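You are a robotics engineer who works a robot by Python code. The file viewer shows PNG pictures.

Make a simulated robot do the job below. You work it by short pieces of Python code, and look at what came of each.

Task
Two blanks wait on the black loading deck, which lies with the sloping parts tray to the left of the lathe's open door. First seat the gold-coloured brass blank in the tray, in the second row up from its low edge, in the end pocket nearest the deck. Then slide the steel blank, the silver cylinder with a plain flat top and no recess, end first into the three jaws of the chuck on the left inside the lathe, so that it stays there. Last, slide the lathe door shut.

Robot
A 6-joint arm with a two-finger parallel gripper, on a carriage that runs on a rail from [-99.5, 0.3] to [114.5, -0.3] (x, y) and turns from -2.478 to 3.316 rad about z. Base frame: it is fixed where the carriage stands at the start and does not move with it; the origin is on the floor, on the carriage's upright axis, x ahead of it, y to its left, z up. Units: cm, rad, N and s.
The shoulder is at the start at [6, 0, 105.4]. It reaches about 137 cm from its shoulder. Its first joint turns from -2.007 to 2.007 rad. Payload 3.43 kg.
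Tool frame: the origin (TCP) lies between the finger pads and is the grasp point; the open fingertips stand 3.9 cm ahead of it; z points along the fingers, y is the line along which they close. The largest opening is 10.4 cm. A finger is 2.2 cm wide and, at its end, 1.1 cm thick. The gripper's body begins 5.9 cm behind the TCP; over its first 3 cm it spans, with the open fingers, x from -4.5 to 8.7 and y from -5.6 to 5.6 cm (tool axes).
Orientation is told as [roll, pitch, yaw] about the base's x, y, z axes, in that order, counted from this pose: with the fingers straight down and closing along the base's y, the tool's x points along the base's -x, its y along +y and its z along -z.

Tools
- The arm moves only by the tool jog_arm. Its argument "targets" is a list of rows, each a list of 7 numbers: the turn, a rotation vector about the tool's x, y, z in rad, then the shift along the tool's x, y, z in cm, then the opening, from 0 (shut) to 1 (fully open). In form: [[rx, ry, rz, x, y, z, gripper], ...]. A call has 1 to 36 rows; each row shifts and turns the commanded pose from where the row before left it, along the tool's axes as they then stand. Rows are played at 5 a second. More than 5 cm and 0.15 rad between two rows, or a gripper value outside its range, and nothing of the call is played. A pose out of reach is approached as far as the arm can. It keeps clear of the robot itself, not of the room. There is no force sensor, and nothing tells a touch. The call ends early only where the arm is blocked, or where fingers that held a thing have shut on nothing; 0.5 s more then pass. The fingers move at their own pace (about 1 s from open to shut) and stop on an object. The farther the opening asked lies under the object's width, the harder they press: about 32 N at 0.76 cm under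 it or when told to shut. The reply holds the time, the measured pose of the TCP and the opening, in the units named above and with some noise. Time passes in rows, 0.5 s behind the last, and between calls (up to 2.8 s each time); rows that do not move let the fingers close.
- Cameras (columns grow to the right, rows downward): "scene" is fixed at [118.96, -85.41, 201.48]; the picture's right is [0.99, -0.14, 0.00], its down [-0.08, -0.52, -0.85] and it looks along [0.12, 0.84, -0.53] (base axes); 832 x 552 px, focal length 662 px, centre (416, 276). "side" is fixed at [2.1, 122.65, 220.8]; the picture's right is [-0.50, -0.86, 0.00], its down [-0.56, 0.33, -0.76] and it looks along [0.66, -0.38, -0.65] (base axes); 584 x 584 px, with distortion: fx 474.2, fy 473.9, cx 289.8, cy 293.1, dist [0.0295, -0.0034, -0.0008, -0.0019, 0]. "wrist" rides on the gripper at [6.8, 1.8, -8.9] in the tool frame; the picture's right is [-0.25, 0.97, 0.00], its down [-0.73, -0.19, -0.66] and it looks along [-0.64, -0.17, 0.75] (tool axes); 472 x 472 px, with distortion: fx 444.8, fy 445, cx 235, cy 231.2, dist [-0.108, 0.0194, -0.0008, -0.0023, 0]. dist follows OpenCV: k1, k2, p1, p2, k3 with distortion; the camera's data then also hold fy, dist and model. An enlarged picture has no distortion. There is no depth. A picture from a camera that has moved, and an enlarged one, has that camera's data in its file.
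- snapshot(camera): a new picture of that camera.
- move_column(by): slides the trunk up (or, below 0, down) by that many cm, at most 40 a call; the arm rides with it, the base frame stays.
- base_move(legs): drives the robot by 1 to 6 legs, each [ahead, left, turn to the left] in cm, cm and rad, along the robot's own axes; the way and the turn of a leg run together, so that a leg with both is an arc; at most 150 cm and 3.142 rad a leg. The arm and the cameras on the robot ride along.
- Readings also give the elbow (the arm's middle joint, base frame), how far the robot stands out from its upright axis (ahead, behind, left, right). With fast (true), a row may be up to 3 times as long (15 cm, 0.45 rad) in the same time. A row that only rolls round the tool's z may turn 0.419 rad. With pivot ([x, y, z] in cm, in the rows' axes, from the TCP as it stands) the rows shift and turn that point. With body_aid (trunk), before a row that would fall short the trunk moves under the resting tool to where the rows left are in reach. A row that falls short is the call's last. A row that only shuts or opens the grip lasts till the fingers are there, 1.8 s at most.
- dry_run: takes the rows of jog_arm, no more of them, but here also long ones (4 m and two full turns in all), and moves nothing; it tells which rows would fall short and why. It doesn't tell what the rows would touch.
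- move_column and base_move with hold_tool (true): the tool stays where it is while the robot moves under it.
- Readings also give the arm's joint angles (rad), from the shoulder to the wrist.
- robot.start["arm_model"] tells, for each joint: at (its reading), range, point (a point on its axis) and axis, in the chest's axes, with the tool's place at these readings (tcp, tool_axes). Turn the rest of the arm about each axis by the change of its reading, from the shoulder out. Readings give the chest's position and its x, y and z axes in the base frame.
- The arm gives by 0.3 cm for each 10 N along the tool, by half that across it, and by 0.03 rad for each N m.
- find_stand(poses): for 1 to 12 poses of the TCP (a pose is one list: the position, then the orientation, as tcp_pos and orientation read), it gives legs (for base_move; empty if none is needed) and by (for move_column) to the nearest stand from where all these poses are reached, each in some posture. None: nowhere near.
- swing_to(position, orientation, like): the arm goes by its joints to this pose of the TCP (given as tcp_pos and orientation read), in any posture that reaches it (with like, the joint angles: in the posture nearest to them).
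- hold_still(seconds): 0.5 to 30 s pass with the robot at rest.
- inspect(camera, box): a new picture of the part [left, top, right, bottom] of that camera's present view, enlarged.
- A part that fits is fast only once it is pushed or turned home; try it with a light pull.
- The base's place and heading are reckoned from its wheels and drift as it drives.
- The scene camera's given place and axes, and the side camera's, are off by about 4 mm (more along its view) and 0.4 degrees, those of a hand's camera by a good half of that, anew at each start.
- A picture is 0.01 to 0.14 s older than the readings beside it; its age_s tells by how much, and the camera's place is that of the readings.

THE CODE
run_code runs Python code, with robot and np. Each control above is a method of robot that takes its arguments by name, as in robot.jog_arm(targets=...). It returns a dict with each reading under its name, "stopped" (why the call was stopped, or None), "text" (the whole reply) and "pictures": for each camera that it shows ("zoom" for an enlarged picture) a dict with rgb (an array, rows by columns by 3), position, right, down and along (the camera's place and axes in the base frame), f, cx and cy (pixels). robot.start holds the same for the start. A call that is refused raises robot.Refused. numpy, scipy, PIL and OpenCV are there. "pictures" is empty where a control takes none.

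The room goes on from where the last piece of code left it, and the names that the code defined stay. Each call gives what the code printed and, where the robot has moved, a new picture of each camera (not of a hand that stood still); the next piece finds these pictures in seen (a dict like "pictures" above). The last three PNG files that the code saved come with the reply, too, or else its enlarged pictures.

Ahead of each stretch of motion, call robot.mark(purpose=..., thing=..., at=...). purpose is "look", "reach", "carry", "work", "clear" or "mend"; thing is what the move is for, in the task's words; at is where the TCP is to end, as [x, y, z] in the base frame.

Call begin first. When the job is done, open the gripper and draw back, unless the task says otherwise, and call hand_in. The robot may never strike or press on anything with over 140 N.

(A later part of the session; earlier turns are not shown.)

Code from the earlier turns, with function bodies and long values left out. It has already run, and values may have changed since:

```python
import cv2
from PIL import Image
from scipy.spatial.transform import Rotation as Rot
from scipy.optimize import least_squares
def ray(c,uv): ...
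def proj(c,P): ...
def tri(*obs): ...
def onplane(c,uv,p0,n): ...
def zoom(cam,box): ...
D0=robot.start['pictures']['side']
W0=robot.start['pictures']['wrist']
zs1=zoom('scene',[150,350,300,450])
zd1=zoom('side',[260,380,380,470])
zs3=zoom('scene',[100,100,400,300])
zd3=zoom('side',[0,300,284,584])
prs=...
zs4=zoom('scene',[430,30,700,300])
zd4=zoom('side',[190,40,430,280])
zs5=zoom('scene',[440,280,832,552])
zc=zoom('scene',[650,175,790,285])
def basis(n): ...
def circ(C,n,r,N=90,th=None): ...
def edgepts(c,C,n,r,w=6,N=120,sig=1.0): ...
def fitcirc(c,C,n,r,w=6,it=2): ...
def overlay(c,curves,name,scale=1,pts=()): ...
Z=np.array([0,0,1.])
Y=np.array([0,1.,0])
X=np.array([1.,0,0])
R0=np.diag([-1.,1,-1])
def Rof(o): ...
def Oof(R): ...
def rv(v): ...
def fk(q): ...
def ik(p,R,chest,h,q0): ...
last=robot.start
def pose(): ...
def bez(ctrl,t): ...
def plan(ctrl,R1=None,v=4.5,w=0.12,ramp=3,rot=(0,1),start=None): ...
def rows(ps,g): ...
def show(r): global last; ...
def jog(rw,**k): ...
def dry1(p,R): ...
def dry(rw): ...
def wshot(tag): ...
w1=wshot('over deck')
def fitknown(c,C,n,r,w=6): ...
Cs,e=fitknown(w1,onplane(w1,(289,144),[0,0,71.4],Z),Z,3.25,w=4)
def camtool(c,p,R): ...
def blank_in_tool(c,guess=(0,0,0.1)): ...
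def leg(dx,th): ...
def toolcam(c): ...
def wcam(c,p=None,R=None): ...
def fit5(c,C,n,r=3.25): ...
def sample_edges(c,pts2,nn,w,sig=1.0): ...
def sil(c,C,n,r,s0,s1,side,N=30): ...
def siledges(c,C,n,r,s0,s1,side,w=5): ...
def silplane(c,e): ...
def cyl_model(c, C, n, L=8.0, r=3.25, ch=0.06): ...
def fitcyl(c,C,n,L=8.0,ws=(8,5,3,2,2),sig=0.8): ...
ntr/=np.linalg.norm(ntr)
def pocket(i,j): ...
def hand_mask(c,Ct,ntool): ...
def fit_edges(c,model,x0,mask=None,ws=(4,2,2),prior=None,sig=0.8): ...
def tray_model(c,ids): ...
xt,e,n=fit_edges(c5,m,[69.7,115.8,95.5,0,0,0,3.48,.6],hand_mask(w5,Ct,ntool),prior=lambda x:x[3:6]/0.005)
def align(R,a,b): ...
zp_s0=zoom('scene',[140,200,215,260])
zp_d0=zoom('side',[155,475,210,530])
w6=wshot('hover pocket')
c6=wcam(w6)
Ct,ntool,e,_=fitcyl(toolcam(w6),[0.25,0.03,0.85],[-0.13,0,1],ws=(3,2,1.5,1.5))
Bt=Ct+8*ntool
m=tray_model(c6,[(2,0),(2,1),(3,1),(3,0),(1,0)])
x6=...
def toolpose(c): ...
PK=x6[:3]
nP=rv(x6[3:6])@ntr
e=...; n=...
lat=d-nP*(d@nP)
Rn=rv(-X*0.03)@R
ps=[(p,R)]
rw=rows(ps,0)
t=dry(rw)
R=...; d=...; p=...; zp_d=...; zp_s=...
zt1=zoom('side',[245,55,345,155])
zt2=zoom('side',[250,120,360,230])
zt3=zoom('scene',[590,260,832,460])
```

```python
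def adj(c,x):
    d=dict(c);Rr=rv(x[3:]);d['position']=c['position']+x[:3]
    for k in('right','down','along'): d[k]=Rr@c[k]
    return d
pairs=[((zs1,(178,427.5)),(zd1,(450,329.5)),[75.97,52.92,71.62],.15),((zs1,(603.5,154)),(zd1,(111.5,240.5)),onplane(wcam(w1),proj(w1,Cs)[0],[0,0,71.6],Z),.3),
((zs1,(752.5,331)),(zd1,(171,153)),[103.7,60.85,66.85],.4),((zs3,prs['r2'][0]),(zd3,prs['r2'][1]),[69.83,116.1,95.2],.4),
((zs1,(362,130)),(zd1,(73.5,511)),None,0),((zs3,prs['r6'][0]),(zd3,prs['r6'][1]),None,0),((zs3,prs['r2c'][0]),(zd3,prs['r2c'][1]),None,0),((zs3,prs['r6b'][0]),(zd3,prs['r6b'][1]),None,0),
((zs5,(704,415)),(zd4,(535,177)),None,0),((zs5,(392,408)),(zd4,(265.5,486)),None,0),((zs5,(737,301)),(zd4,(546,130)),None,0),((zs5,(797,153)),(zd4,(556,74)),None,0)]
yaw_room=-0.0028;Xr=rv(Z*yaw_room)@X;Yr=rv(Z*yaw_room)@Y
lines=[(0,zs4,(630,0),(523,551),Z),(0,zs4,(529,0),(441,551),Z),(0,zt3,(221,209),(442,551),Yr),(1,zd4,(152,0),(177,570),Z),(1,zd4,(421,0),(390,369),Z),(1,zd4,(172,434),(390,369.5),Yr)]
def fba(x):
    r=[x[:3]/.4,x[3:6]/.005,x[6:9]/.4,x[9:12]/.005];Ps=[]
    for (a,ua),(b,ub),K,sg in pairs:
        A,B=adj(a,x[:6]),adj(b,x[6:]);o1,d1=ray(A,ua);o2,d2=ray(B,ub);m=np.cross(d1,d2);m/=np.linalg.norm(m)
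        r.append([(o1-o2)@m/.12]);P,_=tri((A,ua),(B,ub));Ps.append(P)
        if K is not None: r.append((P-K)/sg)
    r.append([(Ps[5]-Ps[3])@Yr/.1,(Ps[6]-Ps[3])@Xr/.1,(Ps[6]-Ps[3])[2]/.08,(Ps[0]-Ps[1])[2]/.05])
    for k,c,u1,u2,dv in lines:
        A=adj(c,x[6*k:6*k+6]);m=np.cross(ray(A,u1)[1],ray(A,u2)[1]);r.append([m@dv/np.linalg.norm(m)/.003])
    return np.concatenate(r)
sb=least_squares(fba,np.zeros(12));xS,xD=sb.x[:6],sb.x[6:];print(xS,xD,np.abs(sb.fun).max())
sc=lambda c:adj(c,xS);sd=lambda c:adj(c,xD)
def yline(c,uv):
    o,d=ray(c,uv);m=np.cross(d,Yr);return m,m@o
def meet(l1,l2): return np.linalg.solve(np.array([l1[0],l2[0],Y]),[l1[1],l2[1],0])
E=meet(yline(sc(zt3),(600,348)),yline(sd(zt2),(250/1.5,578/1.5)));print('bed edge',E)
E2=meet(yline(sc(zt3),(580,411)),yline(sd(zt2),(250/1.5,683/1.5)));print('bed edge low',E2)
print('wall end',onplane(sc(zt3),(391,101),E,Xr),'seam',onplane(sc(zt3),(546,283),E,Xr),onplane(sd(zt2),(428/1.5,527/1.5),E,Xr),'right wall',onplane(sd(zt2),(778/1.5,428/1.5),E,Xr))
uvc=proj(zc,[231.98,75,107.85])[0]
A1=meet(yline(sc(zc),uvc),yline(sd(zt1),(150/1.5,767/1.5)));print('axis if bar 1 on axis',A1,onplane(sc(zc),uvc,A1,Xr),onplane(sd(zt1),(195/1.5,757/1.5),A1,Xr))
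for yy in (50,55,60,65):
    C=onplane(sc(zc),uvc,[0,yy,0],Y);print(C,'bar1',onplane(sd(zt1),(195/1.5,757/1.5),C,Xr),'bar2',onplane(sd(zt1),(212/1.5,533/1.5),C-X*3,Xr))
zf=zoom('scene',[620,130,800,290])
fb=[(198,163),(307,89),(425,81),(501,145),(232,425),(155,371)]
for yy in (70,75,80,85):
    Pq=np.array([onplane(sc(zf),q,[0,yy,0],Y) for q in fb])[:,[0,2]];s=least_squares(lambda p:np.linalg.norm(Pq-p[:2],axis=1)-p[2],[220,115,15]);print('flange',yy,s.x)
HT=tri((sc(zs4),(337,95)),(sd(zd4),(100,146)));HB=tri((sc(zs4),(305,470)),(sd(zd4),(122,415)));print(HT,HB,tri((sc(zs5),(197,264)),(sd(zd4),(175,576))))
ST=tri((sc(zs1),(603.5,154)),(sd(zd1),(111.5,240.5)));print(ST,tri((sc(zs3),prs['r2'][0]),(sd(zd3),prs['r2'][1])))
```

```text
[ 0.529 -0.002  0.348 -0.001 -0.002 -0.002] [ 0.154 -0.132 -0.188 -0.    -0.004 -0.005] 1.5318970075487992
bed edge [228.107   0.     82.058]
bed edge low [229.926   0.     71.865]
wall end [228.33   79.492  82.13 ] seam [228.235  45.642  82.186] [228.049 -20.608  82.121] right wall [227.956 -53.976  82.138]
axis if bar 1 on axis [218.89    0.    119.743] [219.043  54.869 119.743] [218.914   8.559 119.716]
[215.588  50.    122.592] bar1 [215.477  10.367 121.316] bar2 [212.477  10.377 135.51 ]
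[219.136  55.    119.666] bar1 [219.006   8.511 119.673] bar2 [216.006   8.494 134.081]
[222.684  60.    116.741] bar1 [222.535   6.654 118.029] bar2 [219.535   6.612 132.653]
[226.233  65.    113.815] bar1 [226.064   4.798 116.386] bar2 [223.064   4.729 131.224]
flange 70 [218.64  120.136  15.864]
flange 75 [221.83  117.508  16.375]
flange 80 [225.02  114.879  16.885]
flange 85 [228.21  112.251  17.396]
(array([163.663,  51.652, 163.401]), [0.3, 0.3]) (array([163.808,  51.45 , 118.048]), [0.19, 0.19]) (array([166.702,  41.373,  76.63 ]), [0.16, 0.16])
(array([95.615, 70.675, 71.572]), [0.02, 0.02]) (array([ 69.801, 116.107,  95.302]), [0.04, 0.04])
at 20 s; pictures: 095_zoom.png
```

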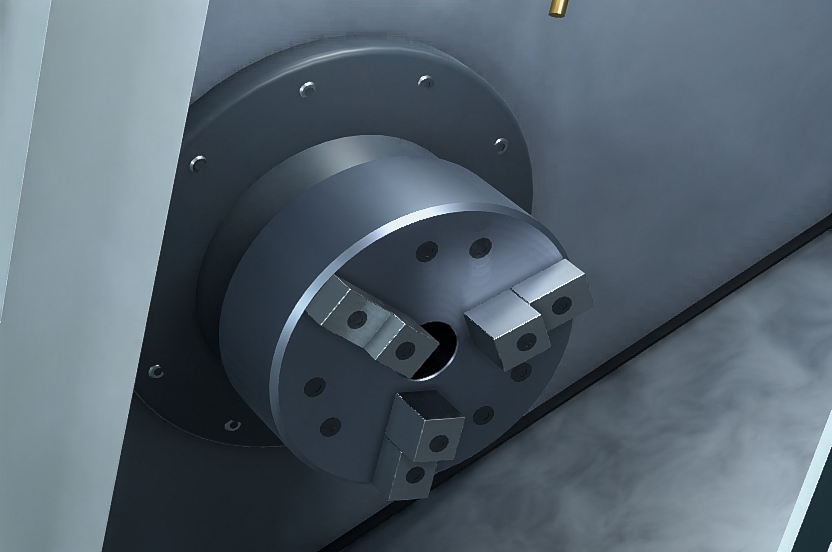

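```python
phi=np.radians(25)
def Rs(yaw,roll,ph=None): return rv(Z*yaw)@rv(X*roll)@rv(-Y*(phi if ph is None else ph))@R0
at=np.array([np.sin(phi),0,np.cos(phi)]);print(Rs(0,0)@at,Rs(0,np.pi/2)@at)
OV=3.25
Ct_des=np.array([0.62,0,3.85])-OV*at;print('rear centre in tool',Ct_des)
def trace(ps,chest,h,q0,every=1):
    q=np.array(q0);out=[]
    for i,(p_,R_) in enumerate(ps):
        q,e,pts=ik(p_,R_,np.array(chest),h,q);out.append(q)
        if i%every==0 or i==len(ps)-1: print(i,p_,q[[0,1,3,4,5,6]],round(e,2))
    print('max step',np.abs(np.diff(out,axis=0)).max(0));return q
STp=ST[0];yg=1.95;hS=1.15;cS=np.array([60.35,-0.1,105.36])
Rg=Rs(yg,0);pg=STp-Rg@Ct_des
dth=hS-1.717;Tz=rv(Z*dth)
pre=pg-Rg[:,2]*8+Z*3
up=pg+np.array([0,0,26.])+np.array([2,-1,0])
up0=Tz.T@(up-cS)+cS;p,R=pose()
ps1=plan([p+nP*5-Y*3,p+[-1,-20,4],up0],Tz.T@Rg,rot=(0.15,0.85),w=0.14,ramp=2)
q=trace(ps1,cS,1.717,last['joint angles'],2);print(dry(rows(ps1,1)))
ps2=plan([pre],Rg,start=(up,Rg),ramp=2);q=trace(ps2,cS,hS,q,3)
ps3=plan([pg],Rg,start=(pre,Rg),ramp=2);q=trace(ps3,cS,hS,q,3)
def liftpath(p0,y0,p1,y1,n=16):
    t=np.linspace(0,1,n+1);sm=lambda u:np.clip(u,0,1)**2*(3-2*np.clip(u,0,1))
    def prof(k0,k1,r):
        k=np.arange(n);v=np.clip(np.minimum(k-k0+.7,k1-k-.3)/r,0,1);return np.r_[0,np.cumsum(v)]/v.sum()
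    s=prof(0,n,2);ro=prof(1,14,1.5);ya=prof(3,n,2)
    P=bez([p0,p0+Z*(p1[2]-p0[2])*.5,p1],s)
    return [(P[i],Rs(y0+(y1-y0)*ya[i],np.pi/2*ro[i])) for i in range(n+1)]
y1=0.90;Rc1=Rs(y1,np.pi/2);sh=cS+6*np.array([np.cos(hS),np.sin(hS),0])
p1=np.r_[(sh+76*np.array([np.cos(.95),np.sin(.95),0]))[:2],116.8]+21.45*Rc1[:,2]
ps4=liftpath(pg,yg,p1,y1);q=trace(ps4,cS,hS,q,2);rw=np.array(rows(ps4,0));print(np.linalg.norm(rw[:,:3],axis=1).max(),np.linalg.norm(rw[:,3:6],axis=1).max())
Rf=Rs(0,np.pi/2)
for dy in (6,0): print(ik(np.array([222.7,60-8-dy,116.7])-Rf@Ct_des,Rf,np.array([112,0,105.4]),0.25,q))
```

```text
[-0.  0. -1.] [-0.  1. -0.]
rear centre in tool [-0.754  0.     0.904]
0 [ 68.53 116.06 101.55] [ 0.19   1.238  0.457 -0.198  1.563 -0.014] 0.0
2 [ 67.949 112.62  103.809] [ 0.186  1.109  0.721 -0.199  1.432  0.017] 0.0
4 [ 66.579 104.664 104.572] [ 0.188  0.906  1.175 -0.155  1.091 -0.102] 0.0
6 [ 65.089  98.872 104.017] [ 0.201  0.794  1.449 -0.033  0.812 -0.384] 0.0
8 [ 63.369  93.782 103.074] [ 0.218  0.724  1.651  0.198  0.608 -0.795] 0.0
10 [ 61.082  88.4   101.696] [ 0.234  0.678  1.828  0.589  0.491 -1.383] 0.0
12 [57.367 81.525 99.41 ] [ 0.221  0.648  2.016  1.023  0.436 -1.954] 0.0
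14 [55.172 78.149 98.073] [ 0.192  0.638  2.102  1.189  0.391 -2.107] 0.0
max step [0.021 0.11  0.    0.244 0.249 0.183 0.352]
every row is in reach
0 [98.01  68.685 98.073] [ 0.192  0.638  2.102  1.189  0.391 -2.107] 0.0
3 [97.635 67.615 90.199] [ 0.196  0.743  2.148  1.564  0.363 -2.514] 0.0
6 [97.261 66.545 82.324] [ 0.201  0.858  2.173  1.913  0.387 -2.894] 0.0
max step [0.002 0.057 0.    0.021 0.192 0.015 0.208]
0 [97.261 66.545 82.324] [ 0.201  0.858  2.173  1.913  0.387 -2.894] 0.0
3 [96.427 68.638 75.49 ] [ 0.174  0.967  2.121  2.039  0.406 -3.002] 0.38
5 [96.01  69.685 72.073] [ 0.161  1.02   2.084  2.05   0.41  -3.002] 0.85
max step [0.013 0.054 0.    0.032 0.069 0.009 0.063]
0 [96.01  69.685 72.073] [ 0.161  1.02   2.084  2.05   0.41  -3.002] 0.85
2 [96.019 69.801 75.801] [ 0.168  0.968  2.091  1.874  0.409 -2.812] 0.0
4 [96.079 70.51  82.013] [ 0.202  0.908  2.002  1.204  0.581 -2.038] 0.0
6 [96.193 71.862 88.225] [ 0.234  0.868  1.944  1.107  0.815 -1.679] 0.0
8 [96.361 73.859 94.437] [ 0.261  0.84   1.909  1.192  1.029 -1.466] 0.0
10 [ 96.584  76.5   100.649] [ 0.275  0.817  1.898  1.371  1.209 -1.318] 0.0
12 [ 96.86   79.785 106.861] [ 0.267  0.797  1.906  1.615  1.357 -1.208] 0.0
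14 [ 97.191  83.715 113.073] [ 0.231  0.763  1.911  1.881  1.418 -1.127] 0.0
16 [ 97.416  86.381 116.8  ] [ 0.2    0.718  1.897  2.     1.334 -1.097] 0.0
max step [0.022 0.036 0.    0.045 0.427 0.119 0.46 ]
0.16061705785713995 3.722858283933046
(array([-0.004,  0.953,  0.   ,  1.287,  2.044,  1.048, -0.798]), np.float64(3.710165790705911e-14), array([[117.813,   1.484,  95.4  ],
       [117.813,   1.484, 105.4  ],
       [134.148,   5.724, 117.392],
       [174.856,  16.276, 141.591],
       [188.821,  19.896, 136.103],
       [212.571,  26.058, 116.698],
       [215.529,  32.402, 116.699]]))
(array([-0.062,  0.976,  0.   ,  1.228,  2.074,  0.991, -0.787]), np.float64(4.109304836637763e-14), array([[117.813,   1.484,  95.4  ],
       [117.813,   1.484, 105.4  ],
       [134.134,   6.754, 116.996],
       [174.683,  19.832, 140.209],
       [188.588,  24.316, 135.23 ],
       [212.571,  32.058, 116.698],
       [215.529,  38.402, 116.699]]))
at 20 s; pictures: scene, wrist, side
```

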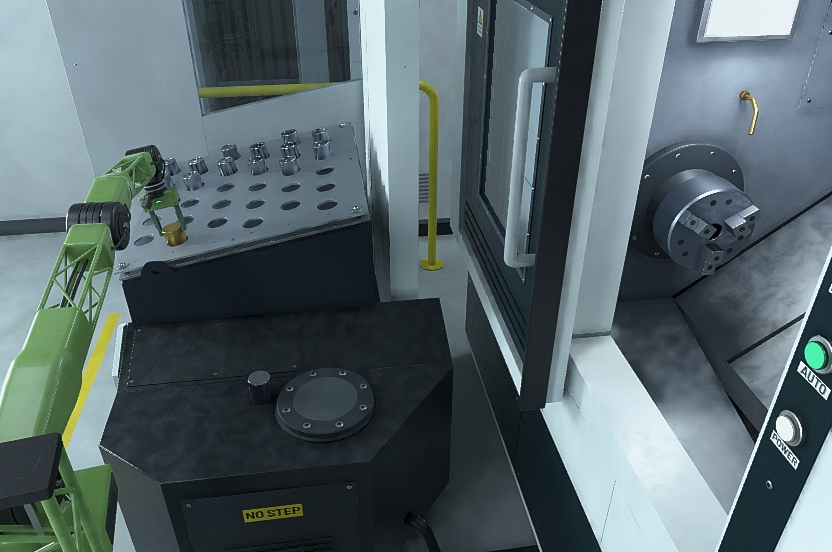

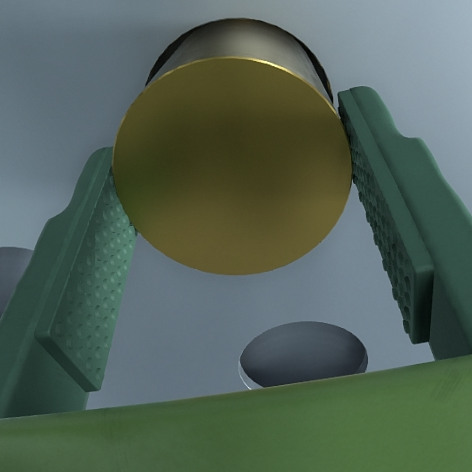

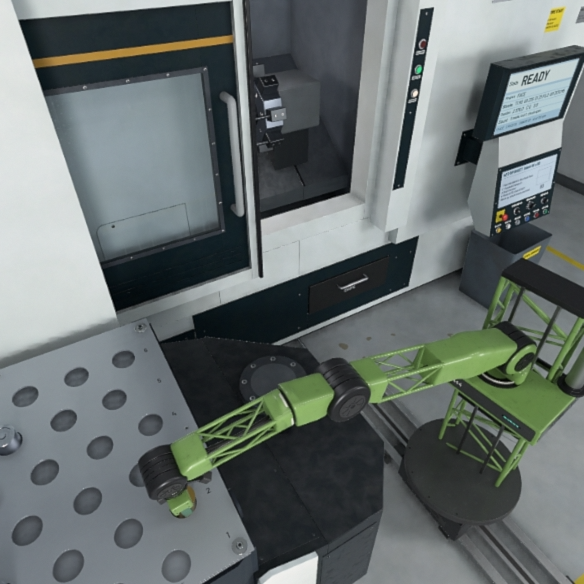

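```python
p,R=pose();q0=np.array(last['joint angles']);cS=np.array(last['chest position']);ax=np.array(last['chest axes']);h0=np.arctan2(ax[0][1],ax[0][0]);print(h0)
q1=0.19;hS=1.3
for i in range(20):
    sh=cS+6*np.array([np.cos(hS),np.sin(hS),0]);yg=np.arctan2(*(STp-sh)[[1,0]]);hS=yg+q1
print(hS,yg);Tz=rv(Z*(hS-h0));back=lambda P,R_:(Tz.T@(P-cS)+cS,Tz.T@R_)
Rg=Rs(yg,0);pg=STp-Rg@Ct_des
pre=pg-Rg@np.array([-0.5,0,7.5])
pre0,Rpre0=back(pre,Rg);print(pre,pre0)
u=np.array([np.cos(h0-q1),np.sin(h0-q1),0]);sh0=cS+6*np.array([np.cos(h0),np.sin(h0),0])
pl=lambda r,z:np.r_[(sh0+r*u)[:2],z]
ps1=plan([p+nP*8-Y*2,pl(90,111),pl(76,97),pre0],Rpre0,ramp=2)
n=len(ps1)-1;e0=Rot.from_matrix(R@R0.T).as_euler('ZXY');e1=np.array([h0-q1,0,-phi]);sm=lambda u:np.clip(u,0,1)**2*(3-2*np.clip(u,0,1))
new=[]
for i,(P,_) in enumerate(ps1):
    a=sm((i-2)/6);b=sm((i-2)/(n-2));e=e0+(e1-e0)*np.array([a,a,b]);v=np.cross(Z,u)
    new.append((P-a*v*((P-sh0)@v),Rs(e[0],e[1],-e[2])))
ps1=new
q=trace(ps1,cS,h0,q0,1);print(dry(rows(ps1,1)))
print('tips',[ (P+R_[:,2]*3.9).round(1).tolist() for P,R_ in ps1[:10]])
q=ik(pg,Rg,cS,hS,[.19,1,0,2,0,-.5,0])[0];print(q)
y1=yg-0.03;Rc1=Rs(y1,np.pi/2)
p1=np.r_[(sh+76*np.array([np.cos(yg),np.sin(yg),0]))[:2],116.8]+21.45*Rc1[:,2]
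ps4=liftpath(pg,yg,p1,y1);q=trace(ps4,cS,hS,q,2)
print(dry(rows(ps1+[back(*k) for k in ps4],1)))
```

```text
1.7164128341870983
1.2844298308419542 1.0944298308419542
[93.466 66.509 78.659] [62.52  74.251 78.659]
0 [ 68.53 116.06 101.55] [ 0.189  1.24   0.452 -0.198  1.566 -0.014] 0.0
1 [ 68.311 115.682 102.56 ] [ 0.188  1.22   0.479 -0.197  1.559 -0.011] 0.0
2 [ 67.571 113.539 104.918] [ 0.182  1.132  0.64  -0.197  1.488  0.009] 0.0
3 [ 66.425 109.568 106.479] [ 0.175  1.018  0.876 -0.185  1.361  0.038] 0.0
4 [ 65.288 105.272 106.714] [ 0.173  0.923  1.089 -0.154  1.219  0.054] 0.0
5 [ 64.386 100.996 105.998] [ 0.175  0.846  1.28  -0.111  1.064  0.054] 0.0
6 [ 63.77   96.882 104.544] [ 0.181  0.786  1.453 -0.064  0.899  0.039] 0.0
7 [ 63.399  93.007 102.497] [ 0.187  0.743  1.611 -0.022  0.725  0.015] 0.0
8 [63.193 89.413 99.968] [ 0.19   0.716  1.755  0.     0.546 -0.   ] 0.0
9 [63.047 86.125 97.043] [0.19  0.706 1.884 0.    0.362 0.   ] 0.0
10 [62.915 83.15  93.797] [ 0.19   0.714  1.998 -0.     0.177  0.   ] 0.0
11 [62.796 80.485 90.29 ] [ 0.19   0.74   2.096  0.008 -0.005 -0.008] 0.0
12 [62.692 78.121 86.571] [ 0.19   0.782  2.177  0.    -0.179 -0.   ] 0.0
13 [62.599 76.048 82.683] [ 0.19   0.838  2.24   0.    -0.337 -0.   ] 0.0
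14 [62.538 74.675 79.676] [ 0.19   0.888  2.276  0.    -0.449 -0.   ] 0.0
15 [62.52  74.251 78.659] [ 0.19   0.906  2.286  0.    -0.487 -0.   ] 0.0
max step [0.007 0.114 0.    0.236 0.047 0.185 0.029]
every row is in reach
tips [[69.3, 115.6, 97.8], [69.1, 115.2, 98.8], [68.3, 113.1, 101.1], [67.1, 109.1, 102.7], [65.8, 104.9, 102.9], [64.8, 100.8, 102.1], [64.0, 96.9, 100.6], [63.5, 93.2, 98.6], [63.2, 89.9, 96.1], [63.1, 86.9, 93.2]]
[ 0.19   1.017  0.     2.183  0.    -0.494 -0.   ]
0 [95.127 69.728 72.073] [ 0.19   1.017  2.183  0.    -0.494 -0.   ] 0.0
2 [95.052 69.873 75.801] [ 0.207  0.958  2.196 -0.144 -0.452  0.14 ] 0.0
4 [94.592 70.754 82.013] [ 0.272  0.876  2.193 -0.768 -0.483  0.772] 0.0
6 [93.714 72.438 88.225] [ 0.316  0.819  2.167 -1.163 -0.642  1.225] 0.0
8 [92.418 74.924 94.437] [ 0.336  0.783  2.128 -1.327 -0.855  1.496] 0.0
10 [ 90.704  78.211 100.649] [ 0.328  0.766  2.081 -1.352 -1.075  1.68 ] 0.0
12 [ 88.572  82.3   106.861] [ 0.293  0.761  2.027 -1.288 -1.283  1.833] 0.0
14 [ 86.021  87.191 113.073] [ 0.232  0.748  1.957 -1.185 -1.397  1.973] 0.0
16 [ 84.291  90.511 116.8  ] [ 0.19   0.718  1.898 -1.16  -1.343  2.049] 0.0
max step [0.035 0.044 0.    0.041 0.325 0.111 0.322]
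every row is in reach
at 20 s; pictures: scene, wrist, side
```

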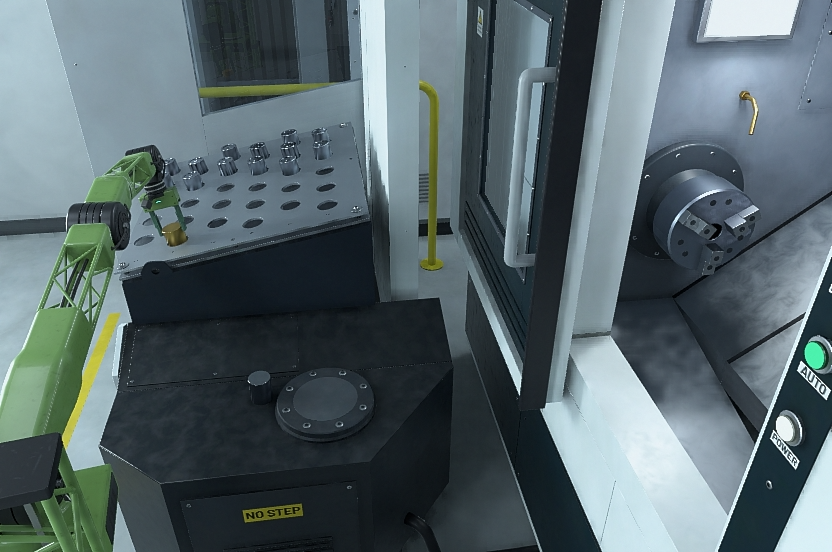

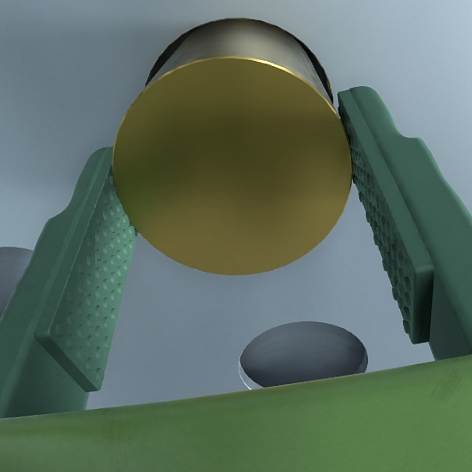

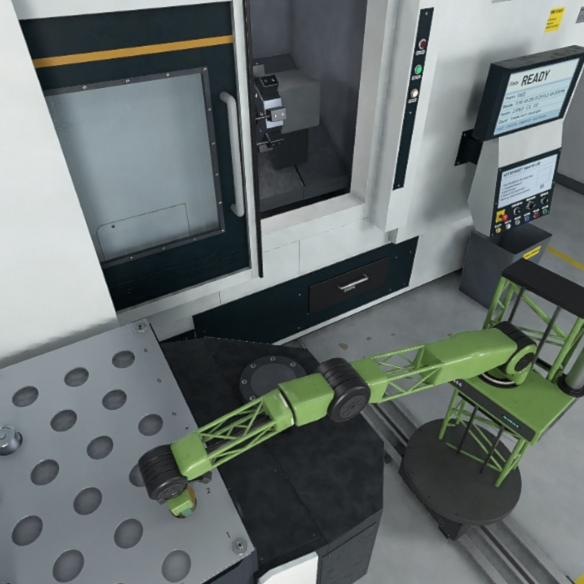

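```python
pre=pg-Rg@np.array([-0.7,0,9.5]);pre0,Rpre0=back(pre,Rg)
ps1=plan([p+nP*9-Y*1.5,pl(90,111),pl(76,97),pre0],Rpre0,ramp=2);n=len(ps1)-1
new=[]
for i,(P,_) in enumerate(ps1):
    a=sm((i-2)/6);b=sm((i-2)/(n-2));e=e0+(e1-e0)*np.array([a,a,b]);v=np.cross(Z,u)
    new.append((P-a*v*((P-sh0)@v),Rs(e[0],e[1],-e[2])))
rw=[[0,0,0,0,0,0,0.8]]+rows(new,1);t=dry(rw);print(t)
if t.startswith('every'):
    robot.mark(purpose='clear',thing='brass blank',at=[float(v) for v in pre0])
    jog(rw)
    if last['stopped'] is None and np.linalg.norm(pose()[0]-pre0)<1.5:
        robot.mark(purpose='reach',thing='steel blank',at=[float(v) for v in pg])
        show(robot.base_move(legs=[[0,0,float(hS-h0)]]))
        w8=wshot('hover steel')
zp_s=zoom('scene',[140,200,215,260]);zp_d=zoom('side',[155,475,210,530])
```

```text
every row is in reach
{'stopped': None, 'time': 25.6, 'tcp_pos': [62.55, 73.36, 79.87], 'orientation': [0.001, -0.433, 1.527], 'grip_width': 10.41, 'joint angles': [0.19, 0.885, 0.0, 2.307, -0.002, -0.483, 0.002], 'robot x, y, heading': [60.71, -0.46, 1.721], 'chest position': [60.32, -0.16, 105.45]}
{'stopped': None, 'time': 27.4, 'tcp_pos': [93.37, 65.49, 79.84], 'orientation': [0.002, -0.43, 1.091], 'grip_width': 10.41, 'joint angles': [0.19, 0.885, 0.0, 2.307, -0.003, -0.483, 0.003], 'robot x, y, heading': [59.92, -0.02, 1.278], 'chest position': [60.33, -0.18, 105.45]}
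at 27 s; pictures: scene, wrist, side, 105_zoom.png, 106_zoom.png
```

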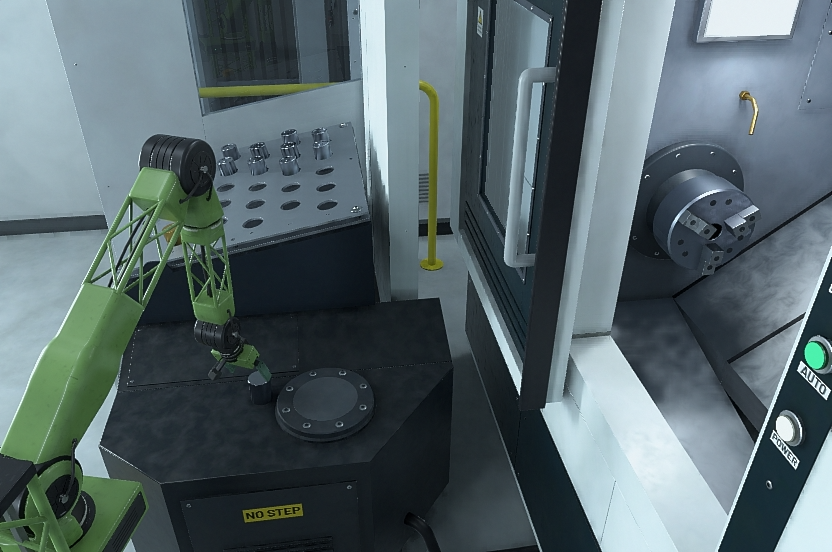

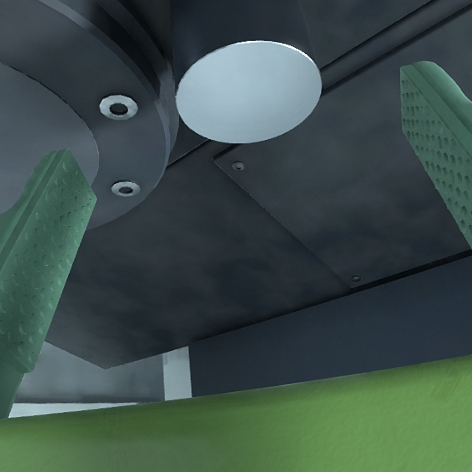

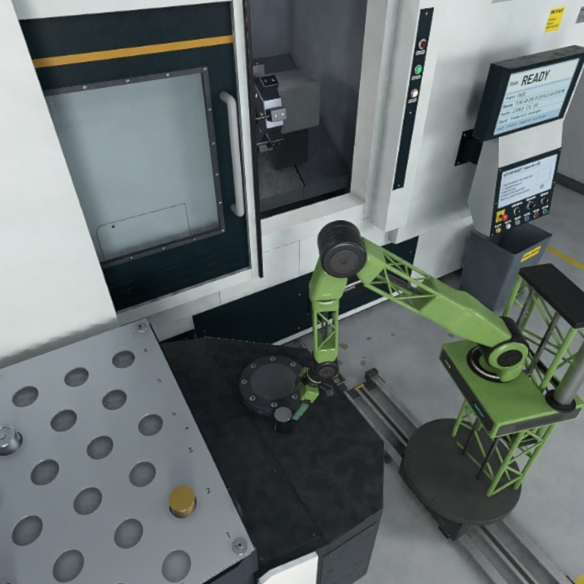

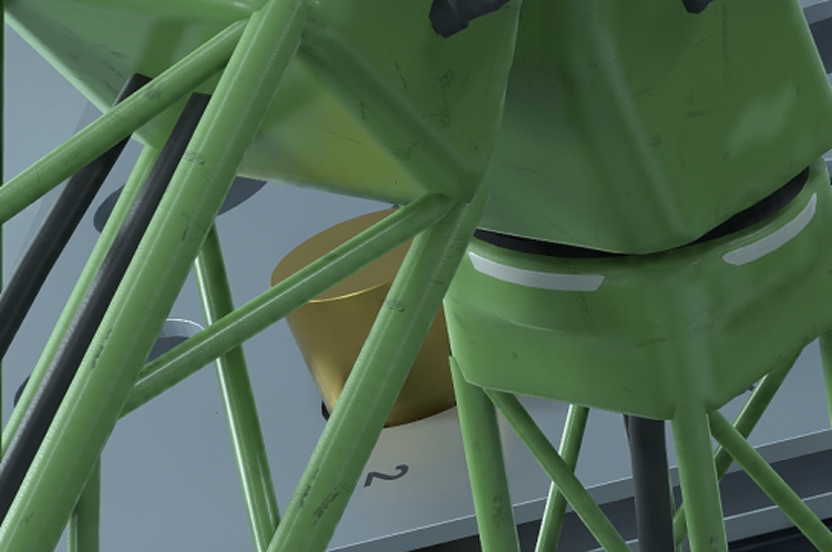

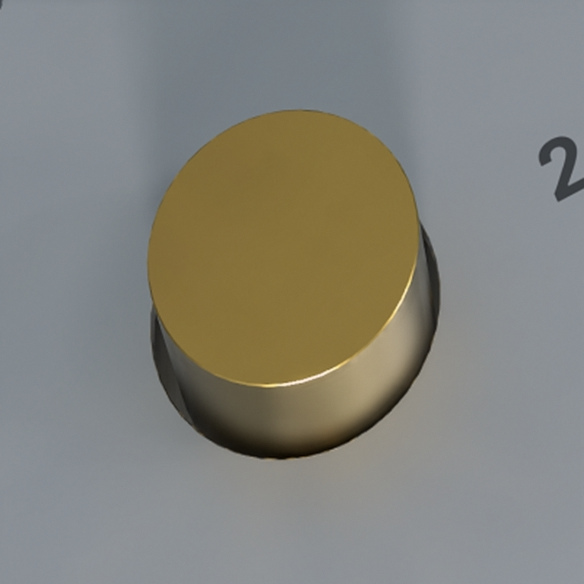

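```python
c8=wcam(w8)
mm=lambda x:cyl_model(c8,x,-Z)[:2]
g,_=fitknown(c8,onplane(c8,(249,92),[0,0,71.6],Z),Z,3.22,w=10);print(g)
xs_,e,n=fit_edges(c8,mm,g,ws=(3,2));print(xs_,e,n,STp)
overlay(c8,mm(xs_),'a.png',2)
p,R=toolpose(w8);print(p,Oof(R))
cz=sc(zc);C=onplane(cz,uvc,[0,60,0],Y)
def corner(uv0,uv1):
    a=onplane(cz,uv0,C,Yr);s=least_squares(lambda h:proj(cz,a-Yr*h[0])[0]-uv1,[4]);return a-C,s.x,s.fun
print(corner((437,231),(481,268)));print(corner((337,346),(379.5,384.5)));print(corner((391,344),(437,381)))
for q in [(481,268),(496,314),(563,278),(548,232),(379.5,384.5),(437,381),(421,443),(363,447),(400,273),(360,325),(306,296),(349,246)]: print(onplane(cz,q,C-Yr*4.5,Yr)-C)
for q in [(583,151),(611,173),(626,219),(326,502),(384,498),(270,195),(227,247)]: print(q,onplane(cz,q,C-Yr*2.8,Yr)-C)
```

```text
[95.492 70.763 71.626]
[95.548 70.856 71.584] 0.22387248715277386 120 [95.615 70.675 71.572]
[93.35  65.819 79.774] [ 0.004 -0.432  1.093]
(array([ 2.471, -0.007,  3.116]), array([4.323]), array([-0.292,  0.342]))
(array([-1.587,  0.004, -3.641]), array([4.382]), array([-1.026,  1.077]))
(array([ 1.605, -0.004, -3.765]), array([4.45]), array([-2.838,  3.061]))
[ 2.331 -4.507  3.242]
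[ 3.977 -4.511  0.364]
[ 7.255 -4.52   2.281]
[ 5.582 -4.516  5.131]
[-1.65  -4.495 -3.5  ]
[ 1.663 -4.505 -3.549]
[ 1.769 -4.505 -7.434]
[-1.604 -4.496 -7.403]
[-2.24  -4.494  3.284]
[-3.724 -4.49   0.291]
[-7.254 -4.48   2.295]
[-5.556 -4.484  5.115]
(583, 151) [ 7.512 -2.821  8.874]
(611, 173) [ 9.515 -2.827  7.46 ]
(626, 219) [11.221 -2.831  4.632]
(326, 502) [ -1.697  -2.795 -11.953]
(384, 498) [  1.744  -2.805 -11.992]
(270, 195) [-9.602 -2.773  7.506]
(227, 247) [-11.308  -2.768   4.597]
at 27 s; pictures: a.png
```

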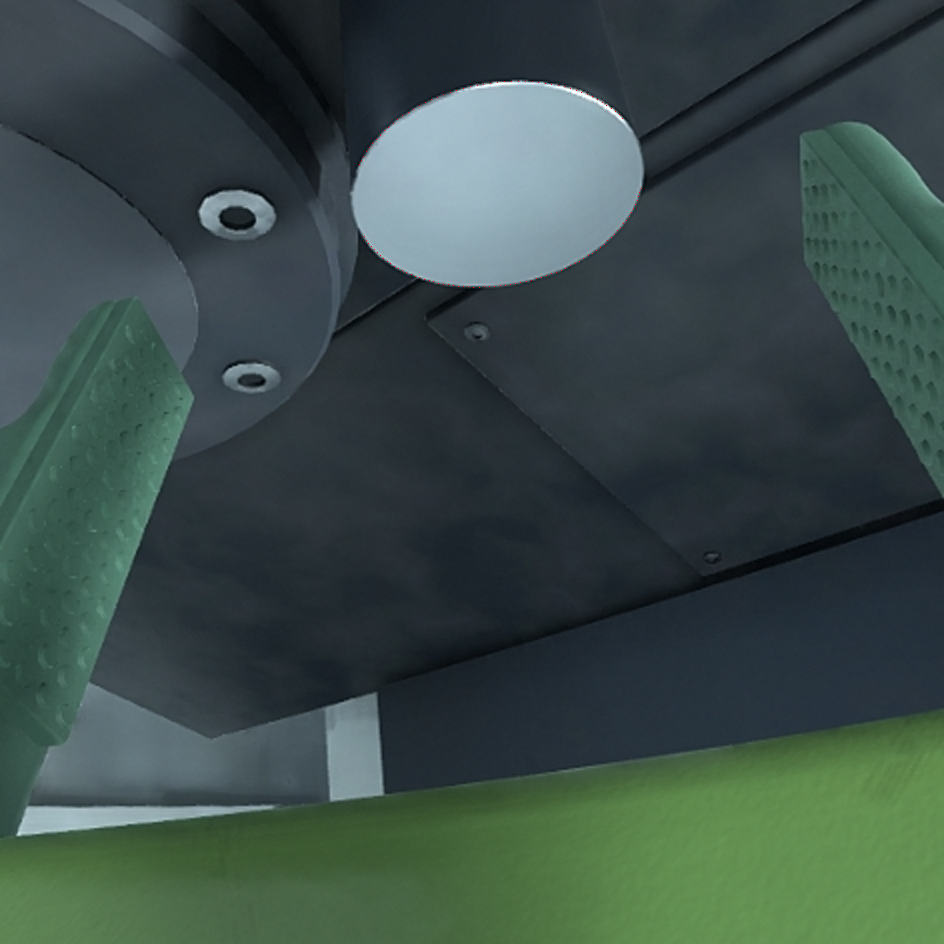

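```python
Ct_des=np.array([0.66,0,3.85])-3.35*at
Rg=Rs(1.093,0);pg=xs_-Rg@Ct_des
ps=plan([pg-Rg[:,2]*4,pg],Rg,v=2.8,ramp=2,start=(p,R))
robot.mark(purpose='reach',thing='steel blank',at=[float(v) for v in pg])
jog(rows(ps,1)+[[0,0,0,0,0,0,0]])
w9=wshot('grasp steel')
Cs9,n9,e,k=fitcyl(toolcam(w9),Ct_des,at);print(Cs9,n9,e,k,Ct_des,at)
t=toolcam(w9);overlay(t,cyl_model(t,Cs9,n9),'a.png',2)
zz=zoom('scene',[220,345,300,410]);Image.fromarray(zz['rgb']).save('b.png')
zz=zoom('side',[262,385,322,445]);Image.fromarray(zz['rgb']).save('c.png')
```

```text
{'stopped': None, 'time': 30.2, 'tcp_pos': [95.28, 69.58, 72.18], 'orientation': [-0.006, -0.435, 1.095], 'grip_width': 6.51, 'joint angles': [0.183, 1.018, 0.0, 2.183, 0.016, -0.494, -0.012], 'robot x, y, heading': [59.93, -0.01, 1.277], 'chest position': [60.33, -0.17, 105.45]}
[-0.724  0.04   0.826] [0.421 0.001 0.907] 0.017299400075067285 137 [-0.756  0.     0.814] [0.423 0.    0.906]
at 30 s; pictures: scene, wrist, side, a.png, b.png, c.png
```

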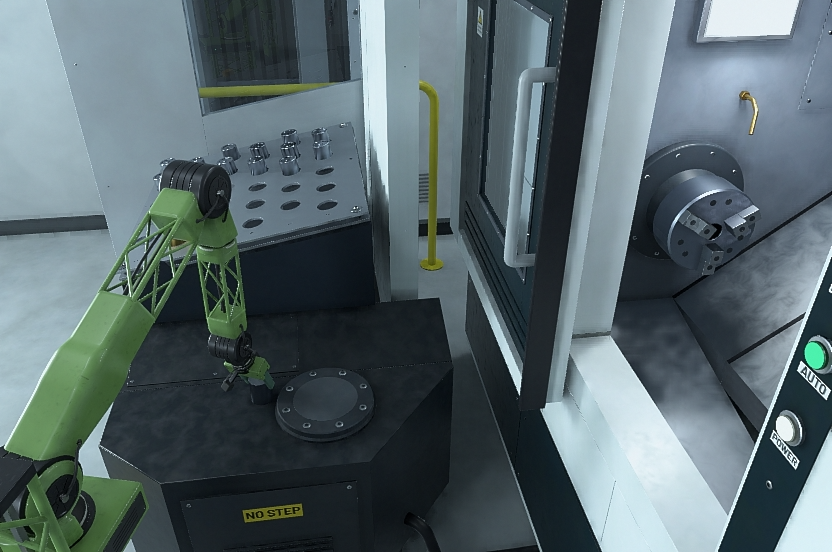

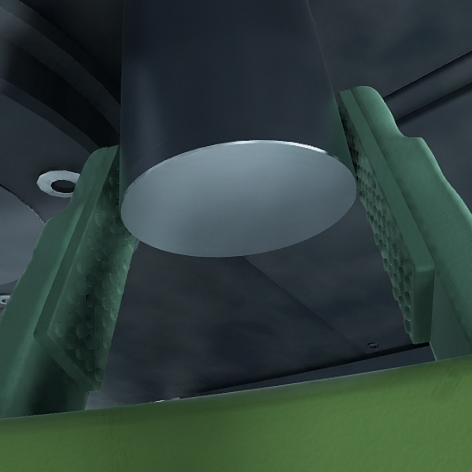

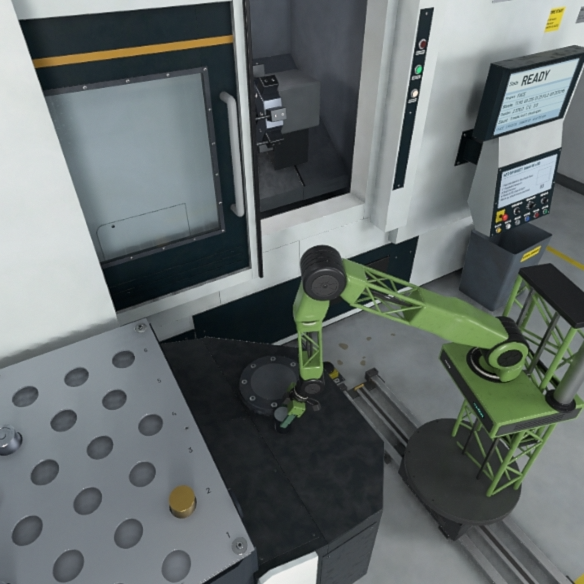

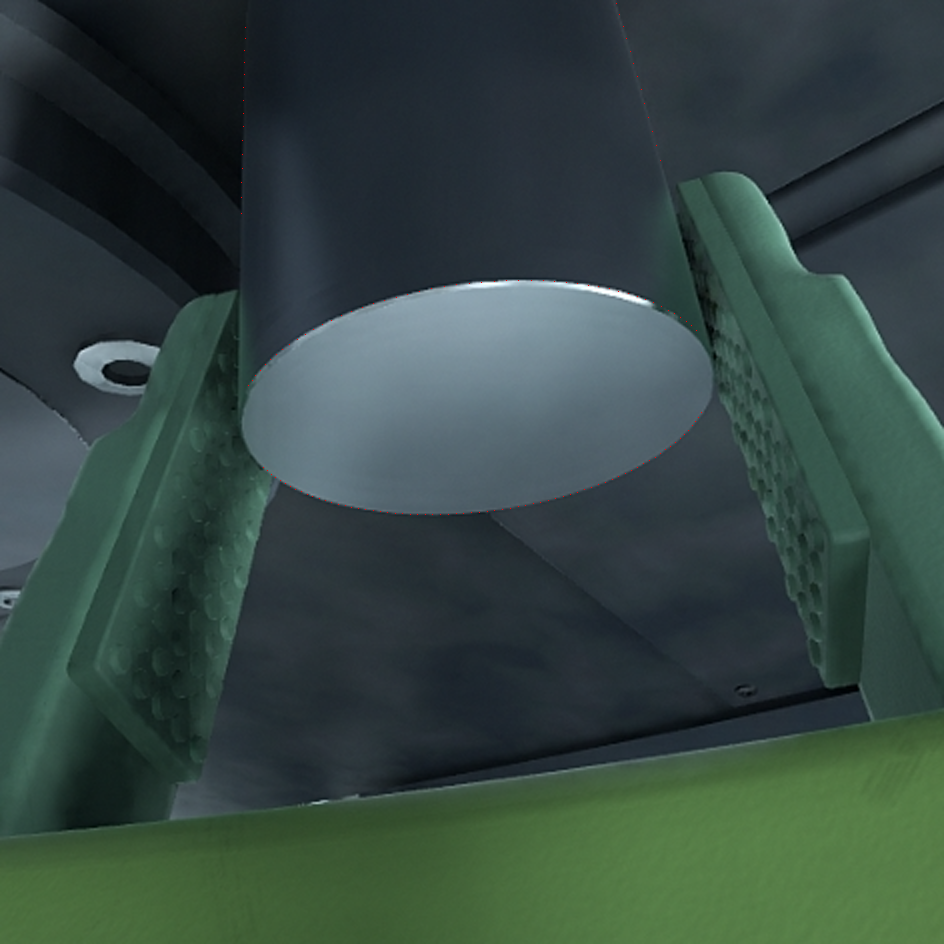

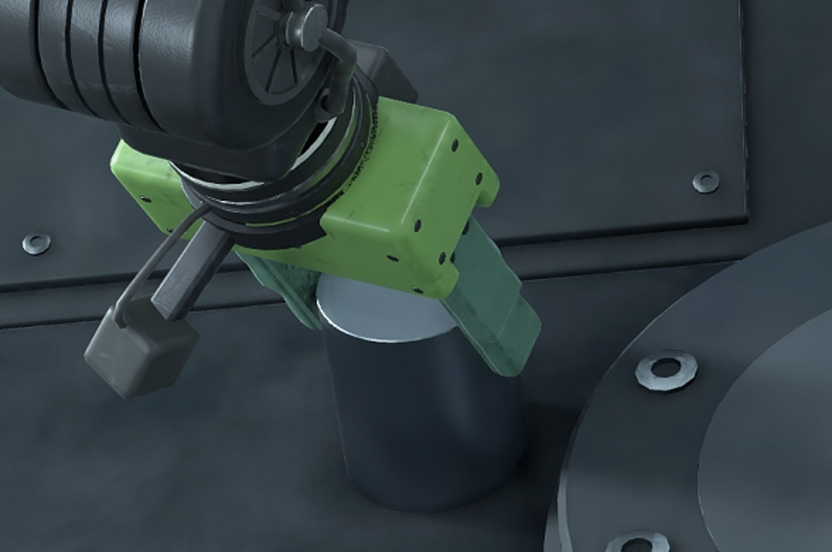

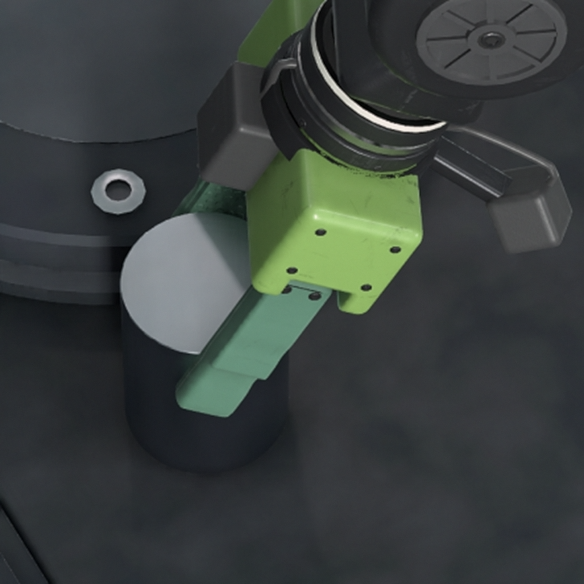

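```python
p,R=pose();cS=np.array(last['chest position']);ax=np.array(last['chest axes']);hS=np.arctan2(ax[0][1],ax[0][0])
sh=cS+6*np.array([np.cos(hS),np.sin(hS),0]);yg=1.093;y1=yg-0.03;Rc1=Rs(y1,np.pi/2)
p1=np.r_[(sh+74*np.array([np.cos(yg),np.sin(yg),0]))[:2],116.8]+21.45*Rc1[:,2]
ro=np.r_[0,np.cumsum([0,.06,.125,.14,.145,.145,.145,.13,.06, .06,.12,.14,.14,.11,.0508,0])]
s=np.r_[0,np.cumsum([.4,.8,1,1,1,1,1,.85,.4, .4,.9,1.25,1.25,1.25,.9,.4])];s/=s[-1]
P=bez([pg,pg+Z*21+(p1-pg)*[.2,.2,0],p1],s)
ps4=[(P[i],Rs(yg+(y1-yg)*s[i],ro[i])) for i in range(len(s))]
trace(ps4,cS,hS,last['joint angles'],4);rw=rows(ps4,0);t=dry(rw);print(t)
if t.startswith('every'):
    robot.mark(purpose='carry',thing='steel blank',at=[221.6,51.5,116.7])
    jog(rw[:9])
    wa=wshot('mid roll');Ca_,na_,e,k=fitcyl(toolcam(wa),Cs9+0.15*n9,n9,ws=(12,8,5,3,2,2));print(Ca_,na_,e,k)
    if 6.2<last['grip_width']<6.62 and (Ca_-Cs9)@n9<0.5 and abs(na_[1])<0.035 and e<0.4:
        jog(rw[9:])
        wa=wshot('level');Ca_,na_,e,k=fitcyl(toolcam(wa),Ca_,na_,ws=(12,8,5,3,2,2));print(Ca_,na_,e,k)
    t=toolcam(wa);overlay(t,cyl_model(t,Ca_,na_),'a.png',2)
```

```text
0 [95.075 69.943 72.002] [ 0.183  1.02   2.178  0.004 -0.492  0.   ] 0.0
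4 [93.628 72.283 81.892] [ 0.241  0.881  2.175 -0.747 -0.472  0.786] 0.0
8 [90.896 76.7   94.189] [ 0.304  0.8    2.115 -1.293 -0.884  1.507] 0.0
12 [ 88.072  81.268 103.906] [ 0.282  0.767  2.056 -1.292 -1.195  1.758] 0.0
16 [ 83.498  88.665 116.8  ] [ 0.187  0.702  1.946 -1.153 -1.356  2.019] 0.0
max step [0.032 0.044 0.    0.035 0.314 0.117 0.332]
every row is in reach
{'stopped': None, 'time': 32.5, 'tcp_pos': [90.67, 77.1, 95.3], 'orientation': [0.964, -0.253, 0.72], 'grip_width': 6.51, 'joint angles': [0.3, 0.785, 0.0, 2.11, -1.309, -0.902, 1.552], 'robot x, y, heading': [59.93, -0.02, 1.277], 'chest position': [60.51, -0.15, 105.42]}
[-0.685  0.048  0.992] [ 0.408 -0.015  0.913] 0.021637727579083235 131
Traceback (most recent call last):
  File "code30", line 14, in <module>
    jog(rw[9:])
    ~~~^^^^^^^^
  File "code8", line 55, in jog
    r=robot.jog_arm(targets=rw,**k);show(r);return r
Refused: row 5 steps farther than a row can; nothing moved
at 33 s; pictures: scene, wrist, side
```

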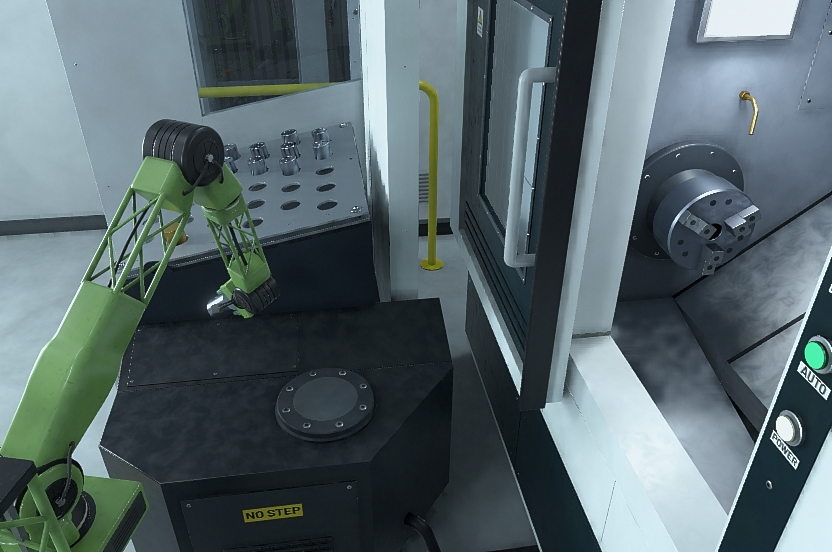

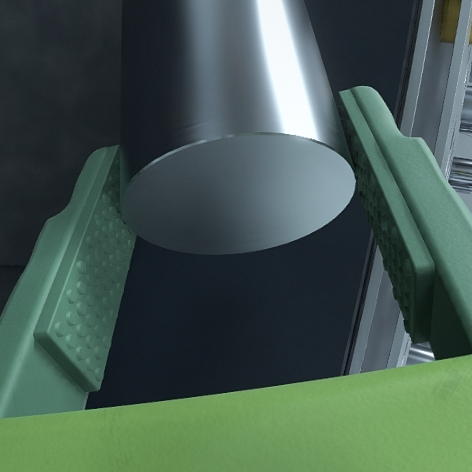

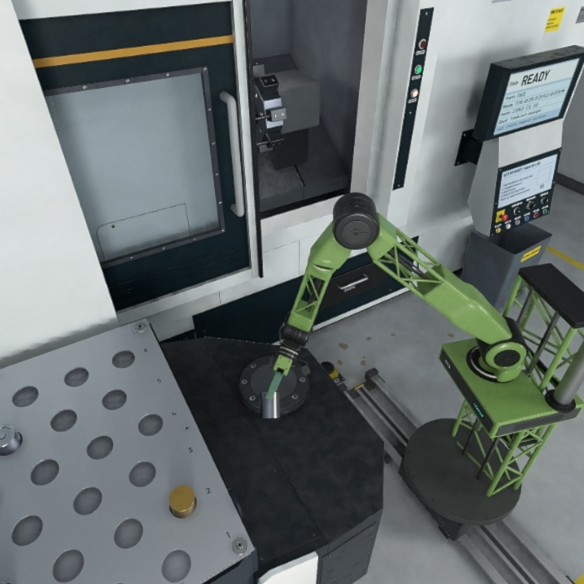

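```python
Rc1=Rs(y1,np.pi/2+0.02)
ps=plan([p1],Rc1,v=4.2,w=0.14,ramp=2,rot=(0,0.85))
rw=rows(ps,0);print(len(rw),np.linalg.norm(np.array(rw)[:,:3],axis=1).max(),np.linalg.norm(np.array(rw)[:,3:6],axis=1).max())
jog(rw)
wa=wshot('level');Ca_,na_,e,k=fitcyl(toolcam(wa),Ca_,na_,ws=(8,5,3,2,2));print(Ca_,na_,e,k)
p,R=pose();print('axis',R@na_)
cS=np.array(last['chest position'])
key=np.array([p+R@(Ca_+8*na_)+3.25*np.cross(R@na_,Z),p-21.45*R[:,2],np.array(last['elbow'])])
for xx,hh in [(62,.8),(64,.45),(65,.25),(90,.25),(112,.25)]:
    print(xx,hh,((key-cS)@rv(Z*(hh-hS)).T+[xx,-.3,cS[2]]).round(1).tolist())
```

```text
9 0.12662642537306457 3.7987927144288203
{'stopped': None, 'time': 35.1, 'tcp_pos': [83.92, 88.07, 117.24], 'orientation': [1.602, 0.011, 0.624], 'grip_width': 6.51, 'joint angles': [0.194, 0.698, 0.0, 1.957, -1.143, -1.388, 2.021], 'robot x, y, heading': [59.93, -0.01, 1.277], 'chest position': [60.51, -0.15, 105.42]}
[-0.695  0.054  1.015] [ 0.406 -0.02   0.914] 0.08604902078170101 128
axis [-0.864  0.504  0.013]
62 0.8 [[122.5, 76.7, 117.4], [126.6, 45.9, 116.6], [105.6, 30.8, 155.4]]
64 0.45 [[147.3, 51.3, 117.4], [140.5, 21.0, 116.6], [115.6, 14.0, 155.4]]
65 0.25 [[156.9, 33.7, 117.4], [144.2, 5.4, 116.6], [118.4, 3.5, 155.4]]
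90 0.25 [[181.9, 33.7, 117.4], [169.2, 5.4, 116.6], [143.4, 3.5, 155.4]]
112 0.25 [[203.9, 33.7, 117.4], [191.2, 5.4, 116.6], [165.4, 3.5, 155.4]]
at 35 s; pictures: scene, wrist, side
```

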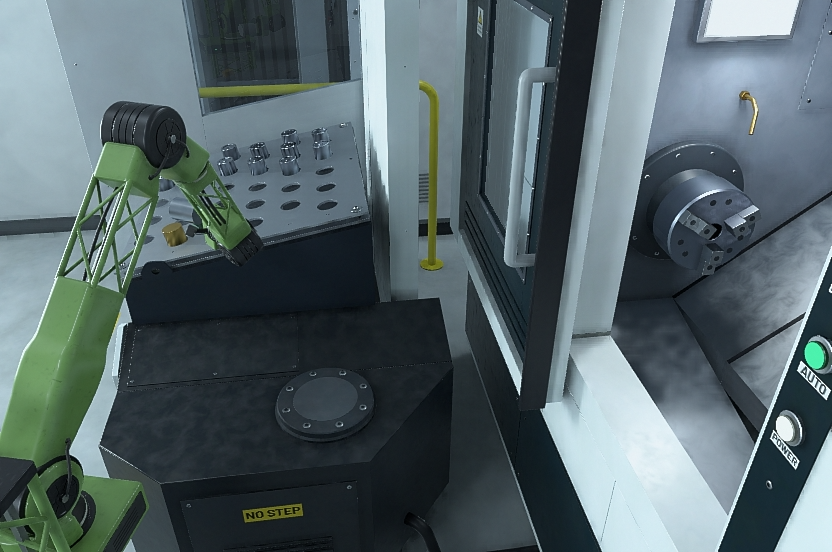

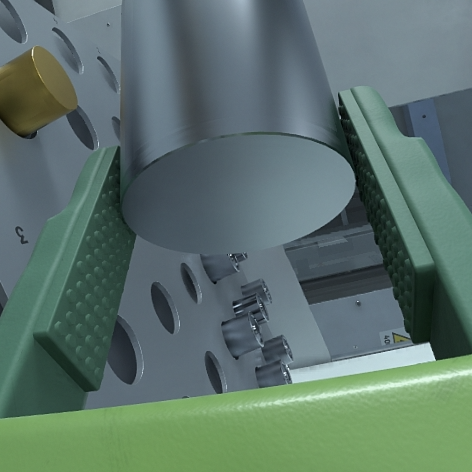

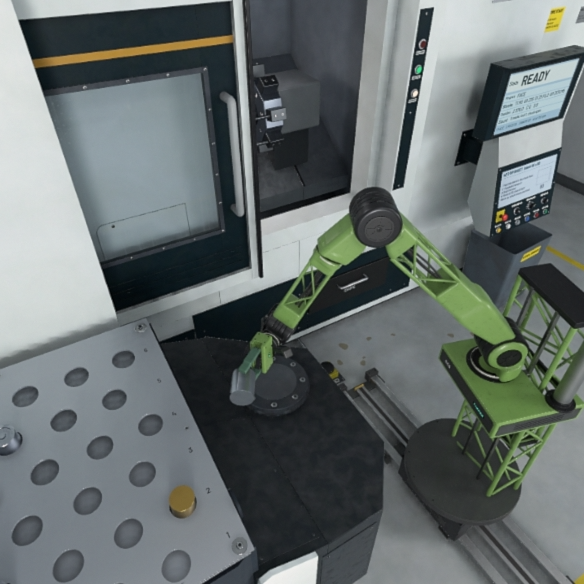

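```python
print('pedal',tri((wcam(W0),(389,107)),(sd(D0),(327,367.5))))
robot.mark(purpose='carry',thing='steel blank',at=[221.6,51.5,116.7])
r=robot.base_move(legs=[leg(4,0.22-hS)]);show(r)
wb=wshot('at opening');print(fitcyl(toolcam(wb),Ca_,na_,ws=(5,3,2,2)))
Image.fromarray(cv2.resize((255*(wb['rgb']/255.)**0.7).astype(np.uint8),None,fx=2,fy=2,interpolation=cv2.INTER_CUBIC)).save('a.png')
p,R=pose();print('front',p+R@(Ca_+8*na_),last['elbow'])
```

```text
pedal (array([151.617,   9.04 ,   6.123]), [0.21, 0.21])
{'stopped': None, 'time': 38.6, 'tcp_pos': [153.11, 22.61, 117.42], 'orientation': [1.611, 0.021, -0.437], 'grip_width': 6.51, 'joint angles': [0.194, 0.7, 0.0, 1.957, -1.134, -1.396, 2.028], 'robot x, y, heading': [64.35, -0.34, 0.216], 'chest position': [64.56, -0.09, 105.42]}
(array([-0.688,  0.054,  1.011]), array([ 0.408, -0.019,  0.913]), np.float64(0.04461834153165019), 132)
front [154.321  31.228 117.701] [118.19, 2.66, 155.01]
at 39 s; pictures: scene, wrist, side, a.png
```

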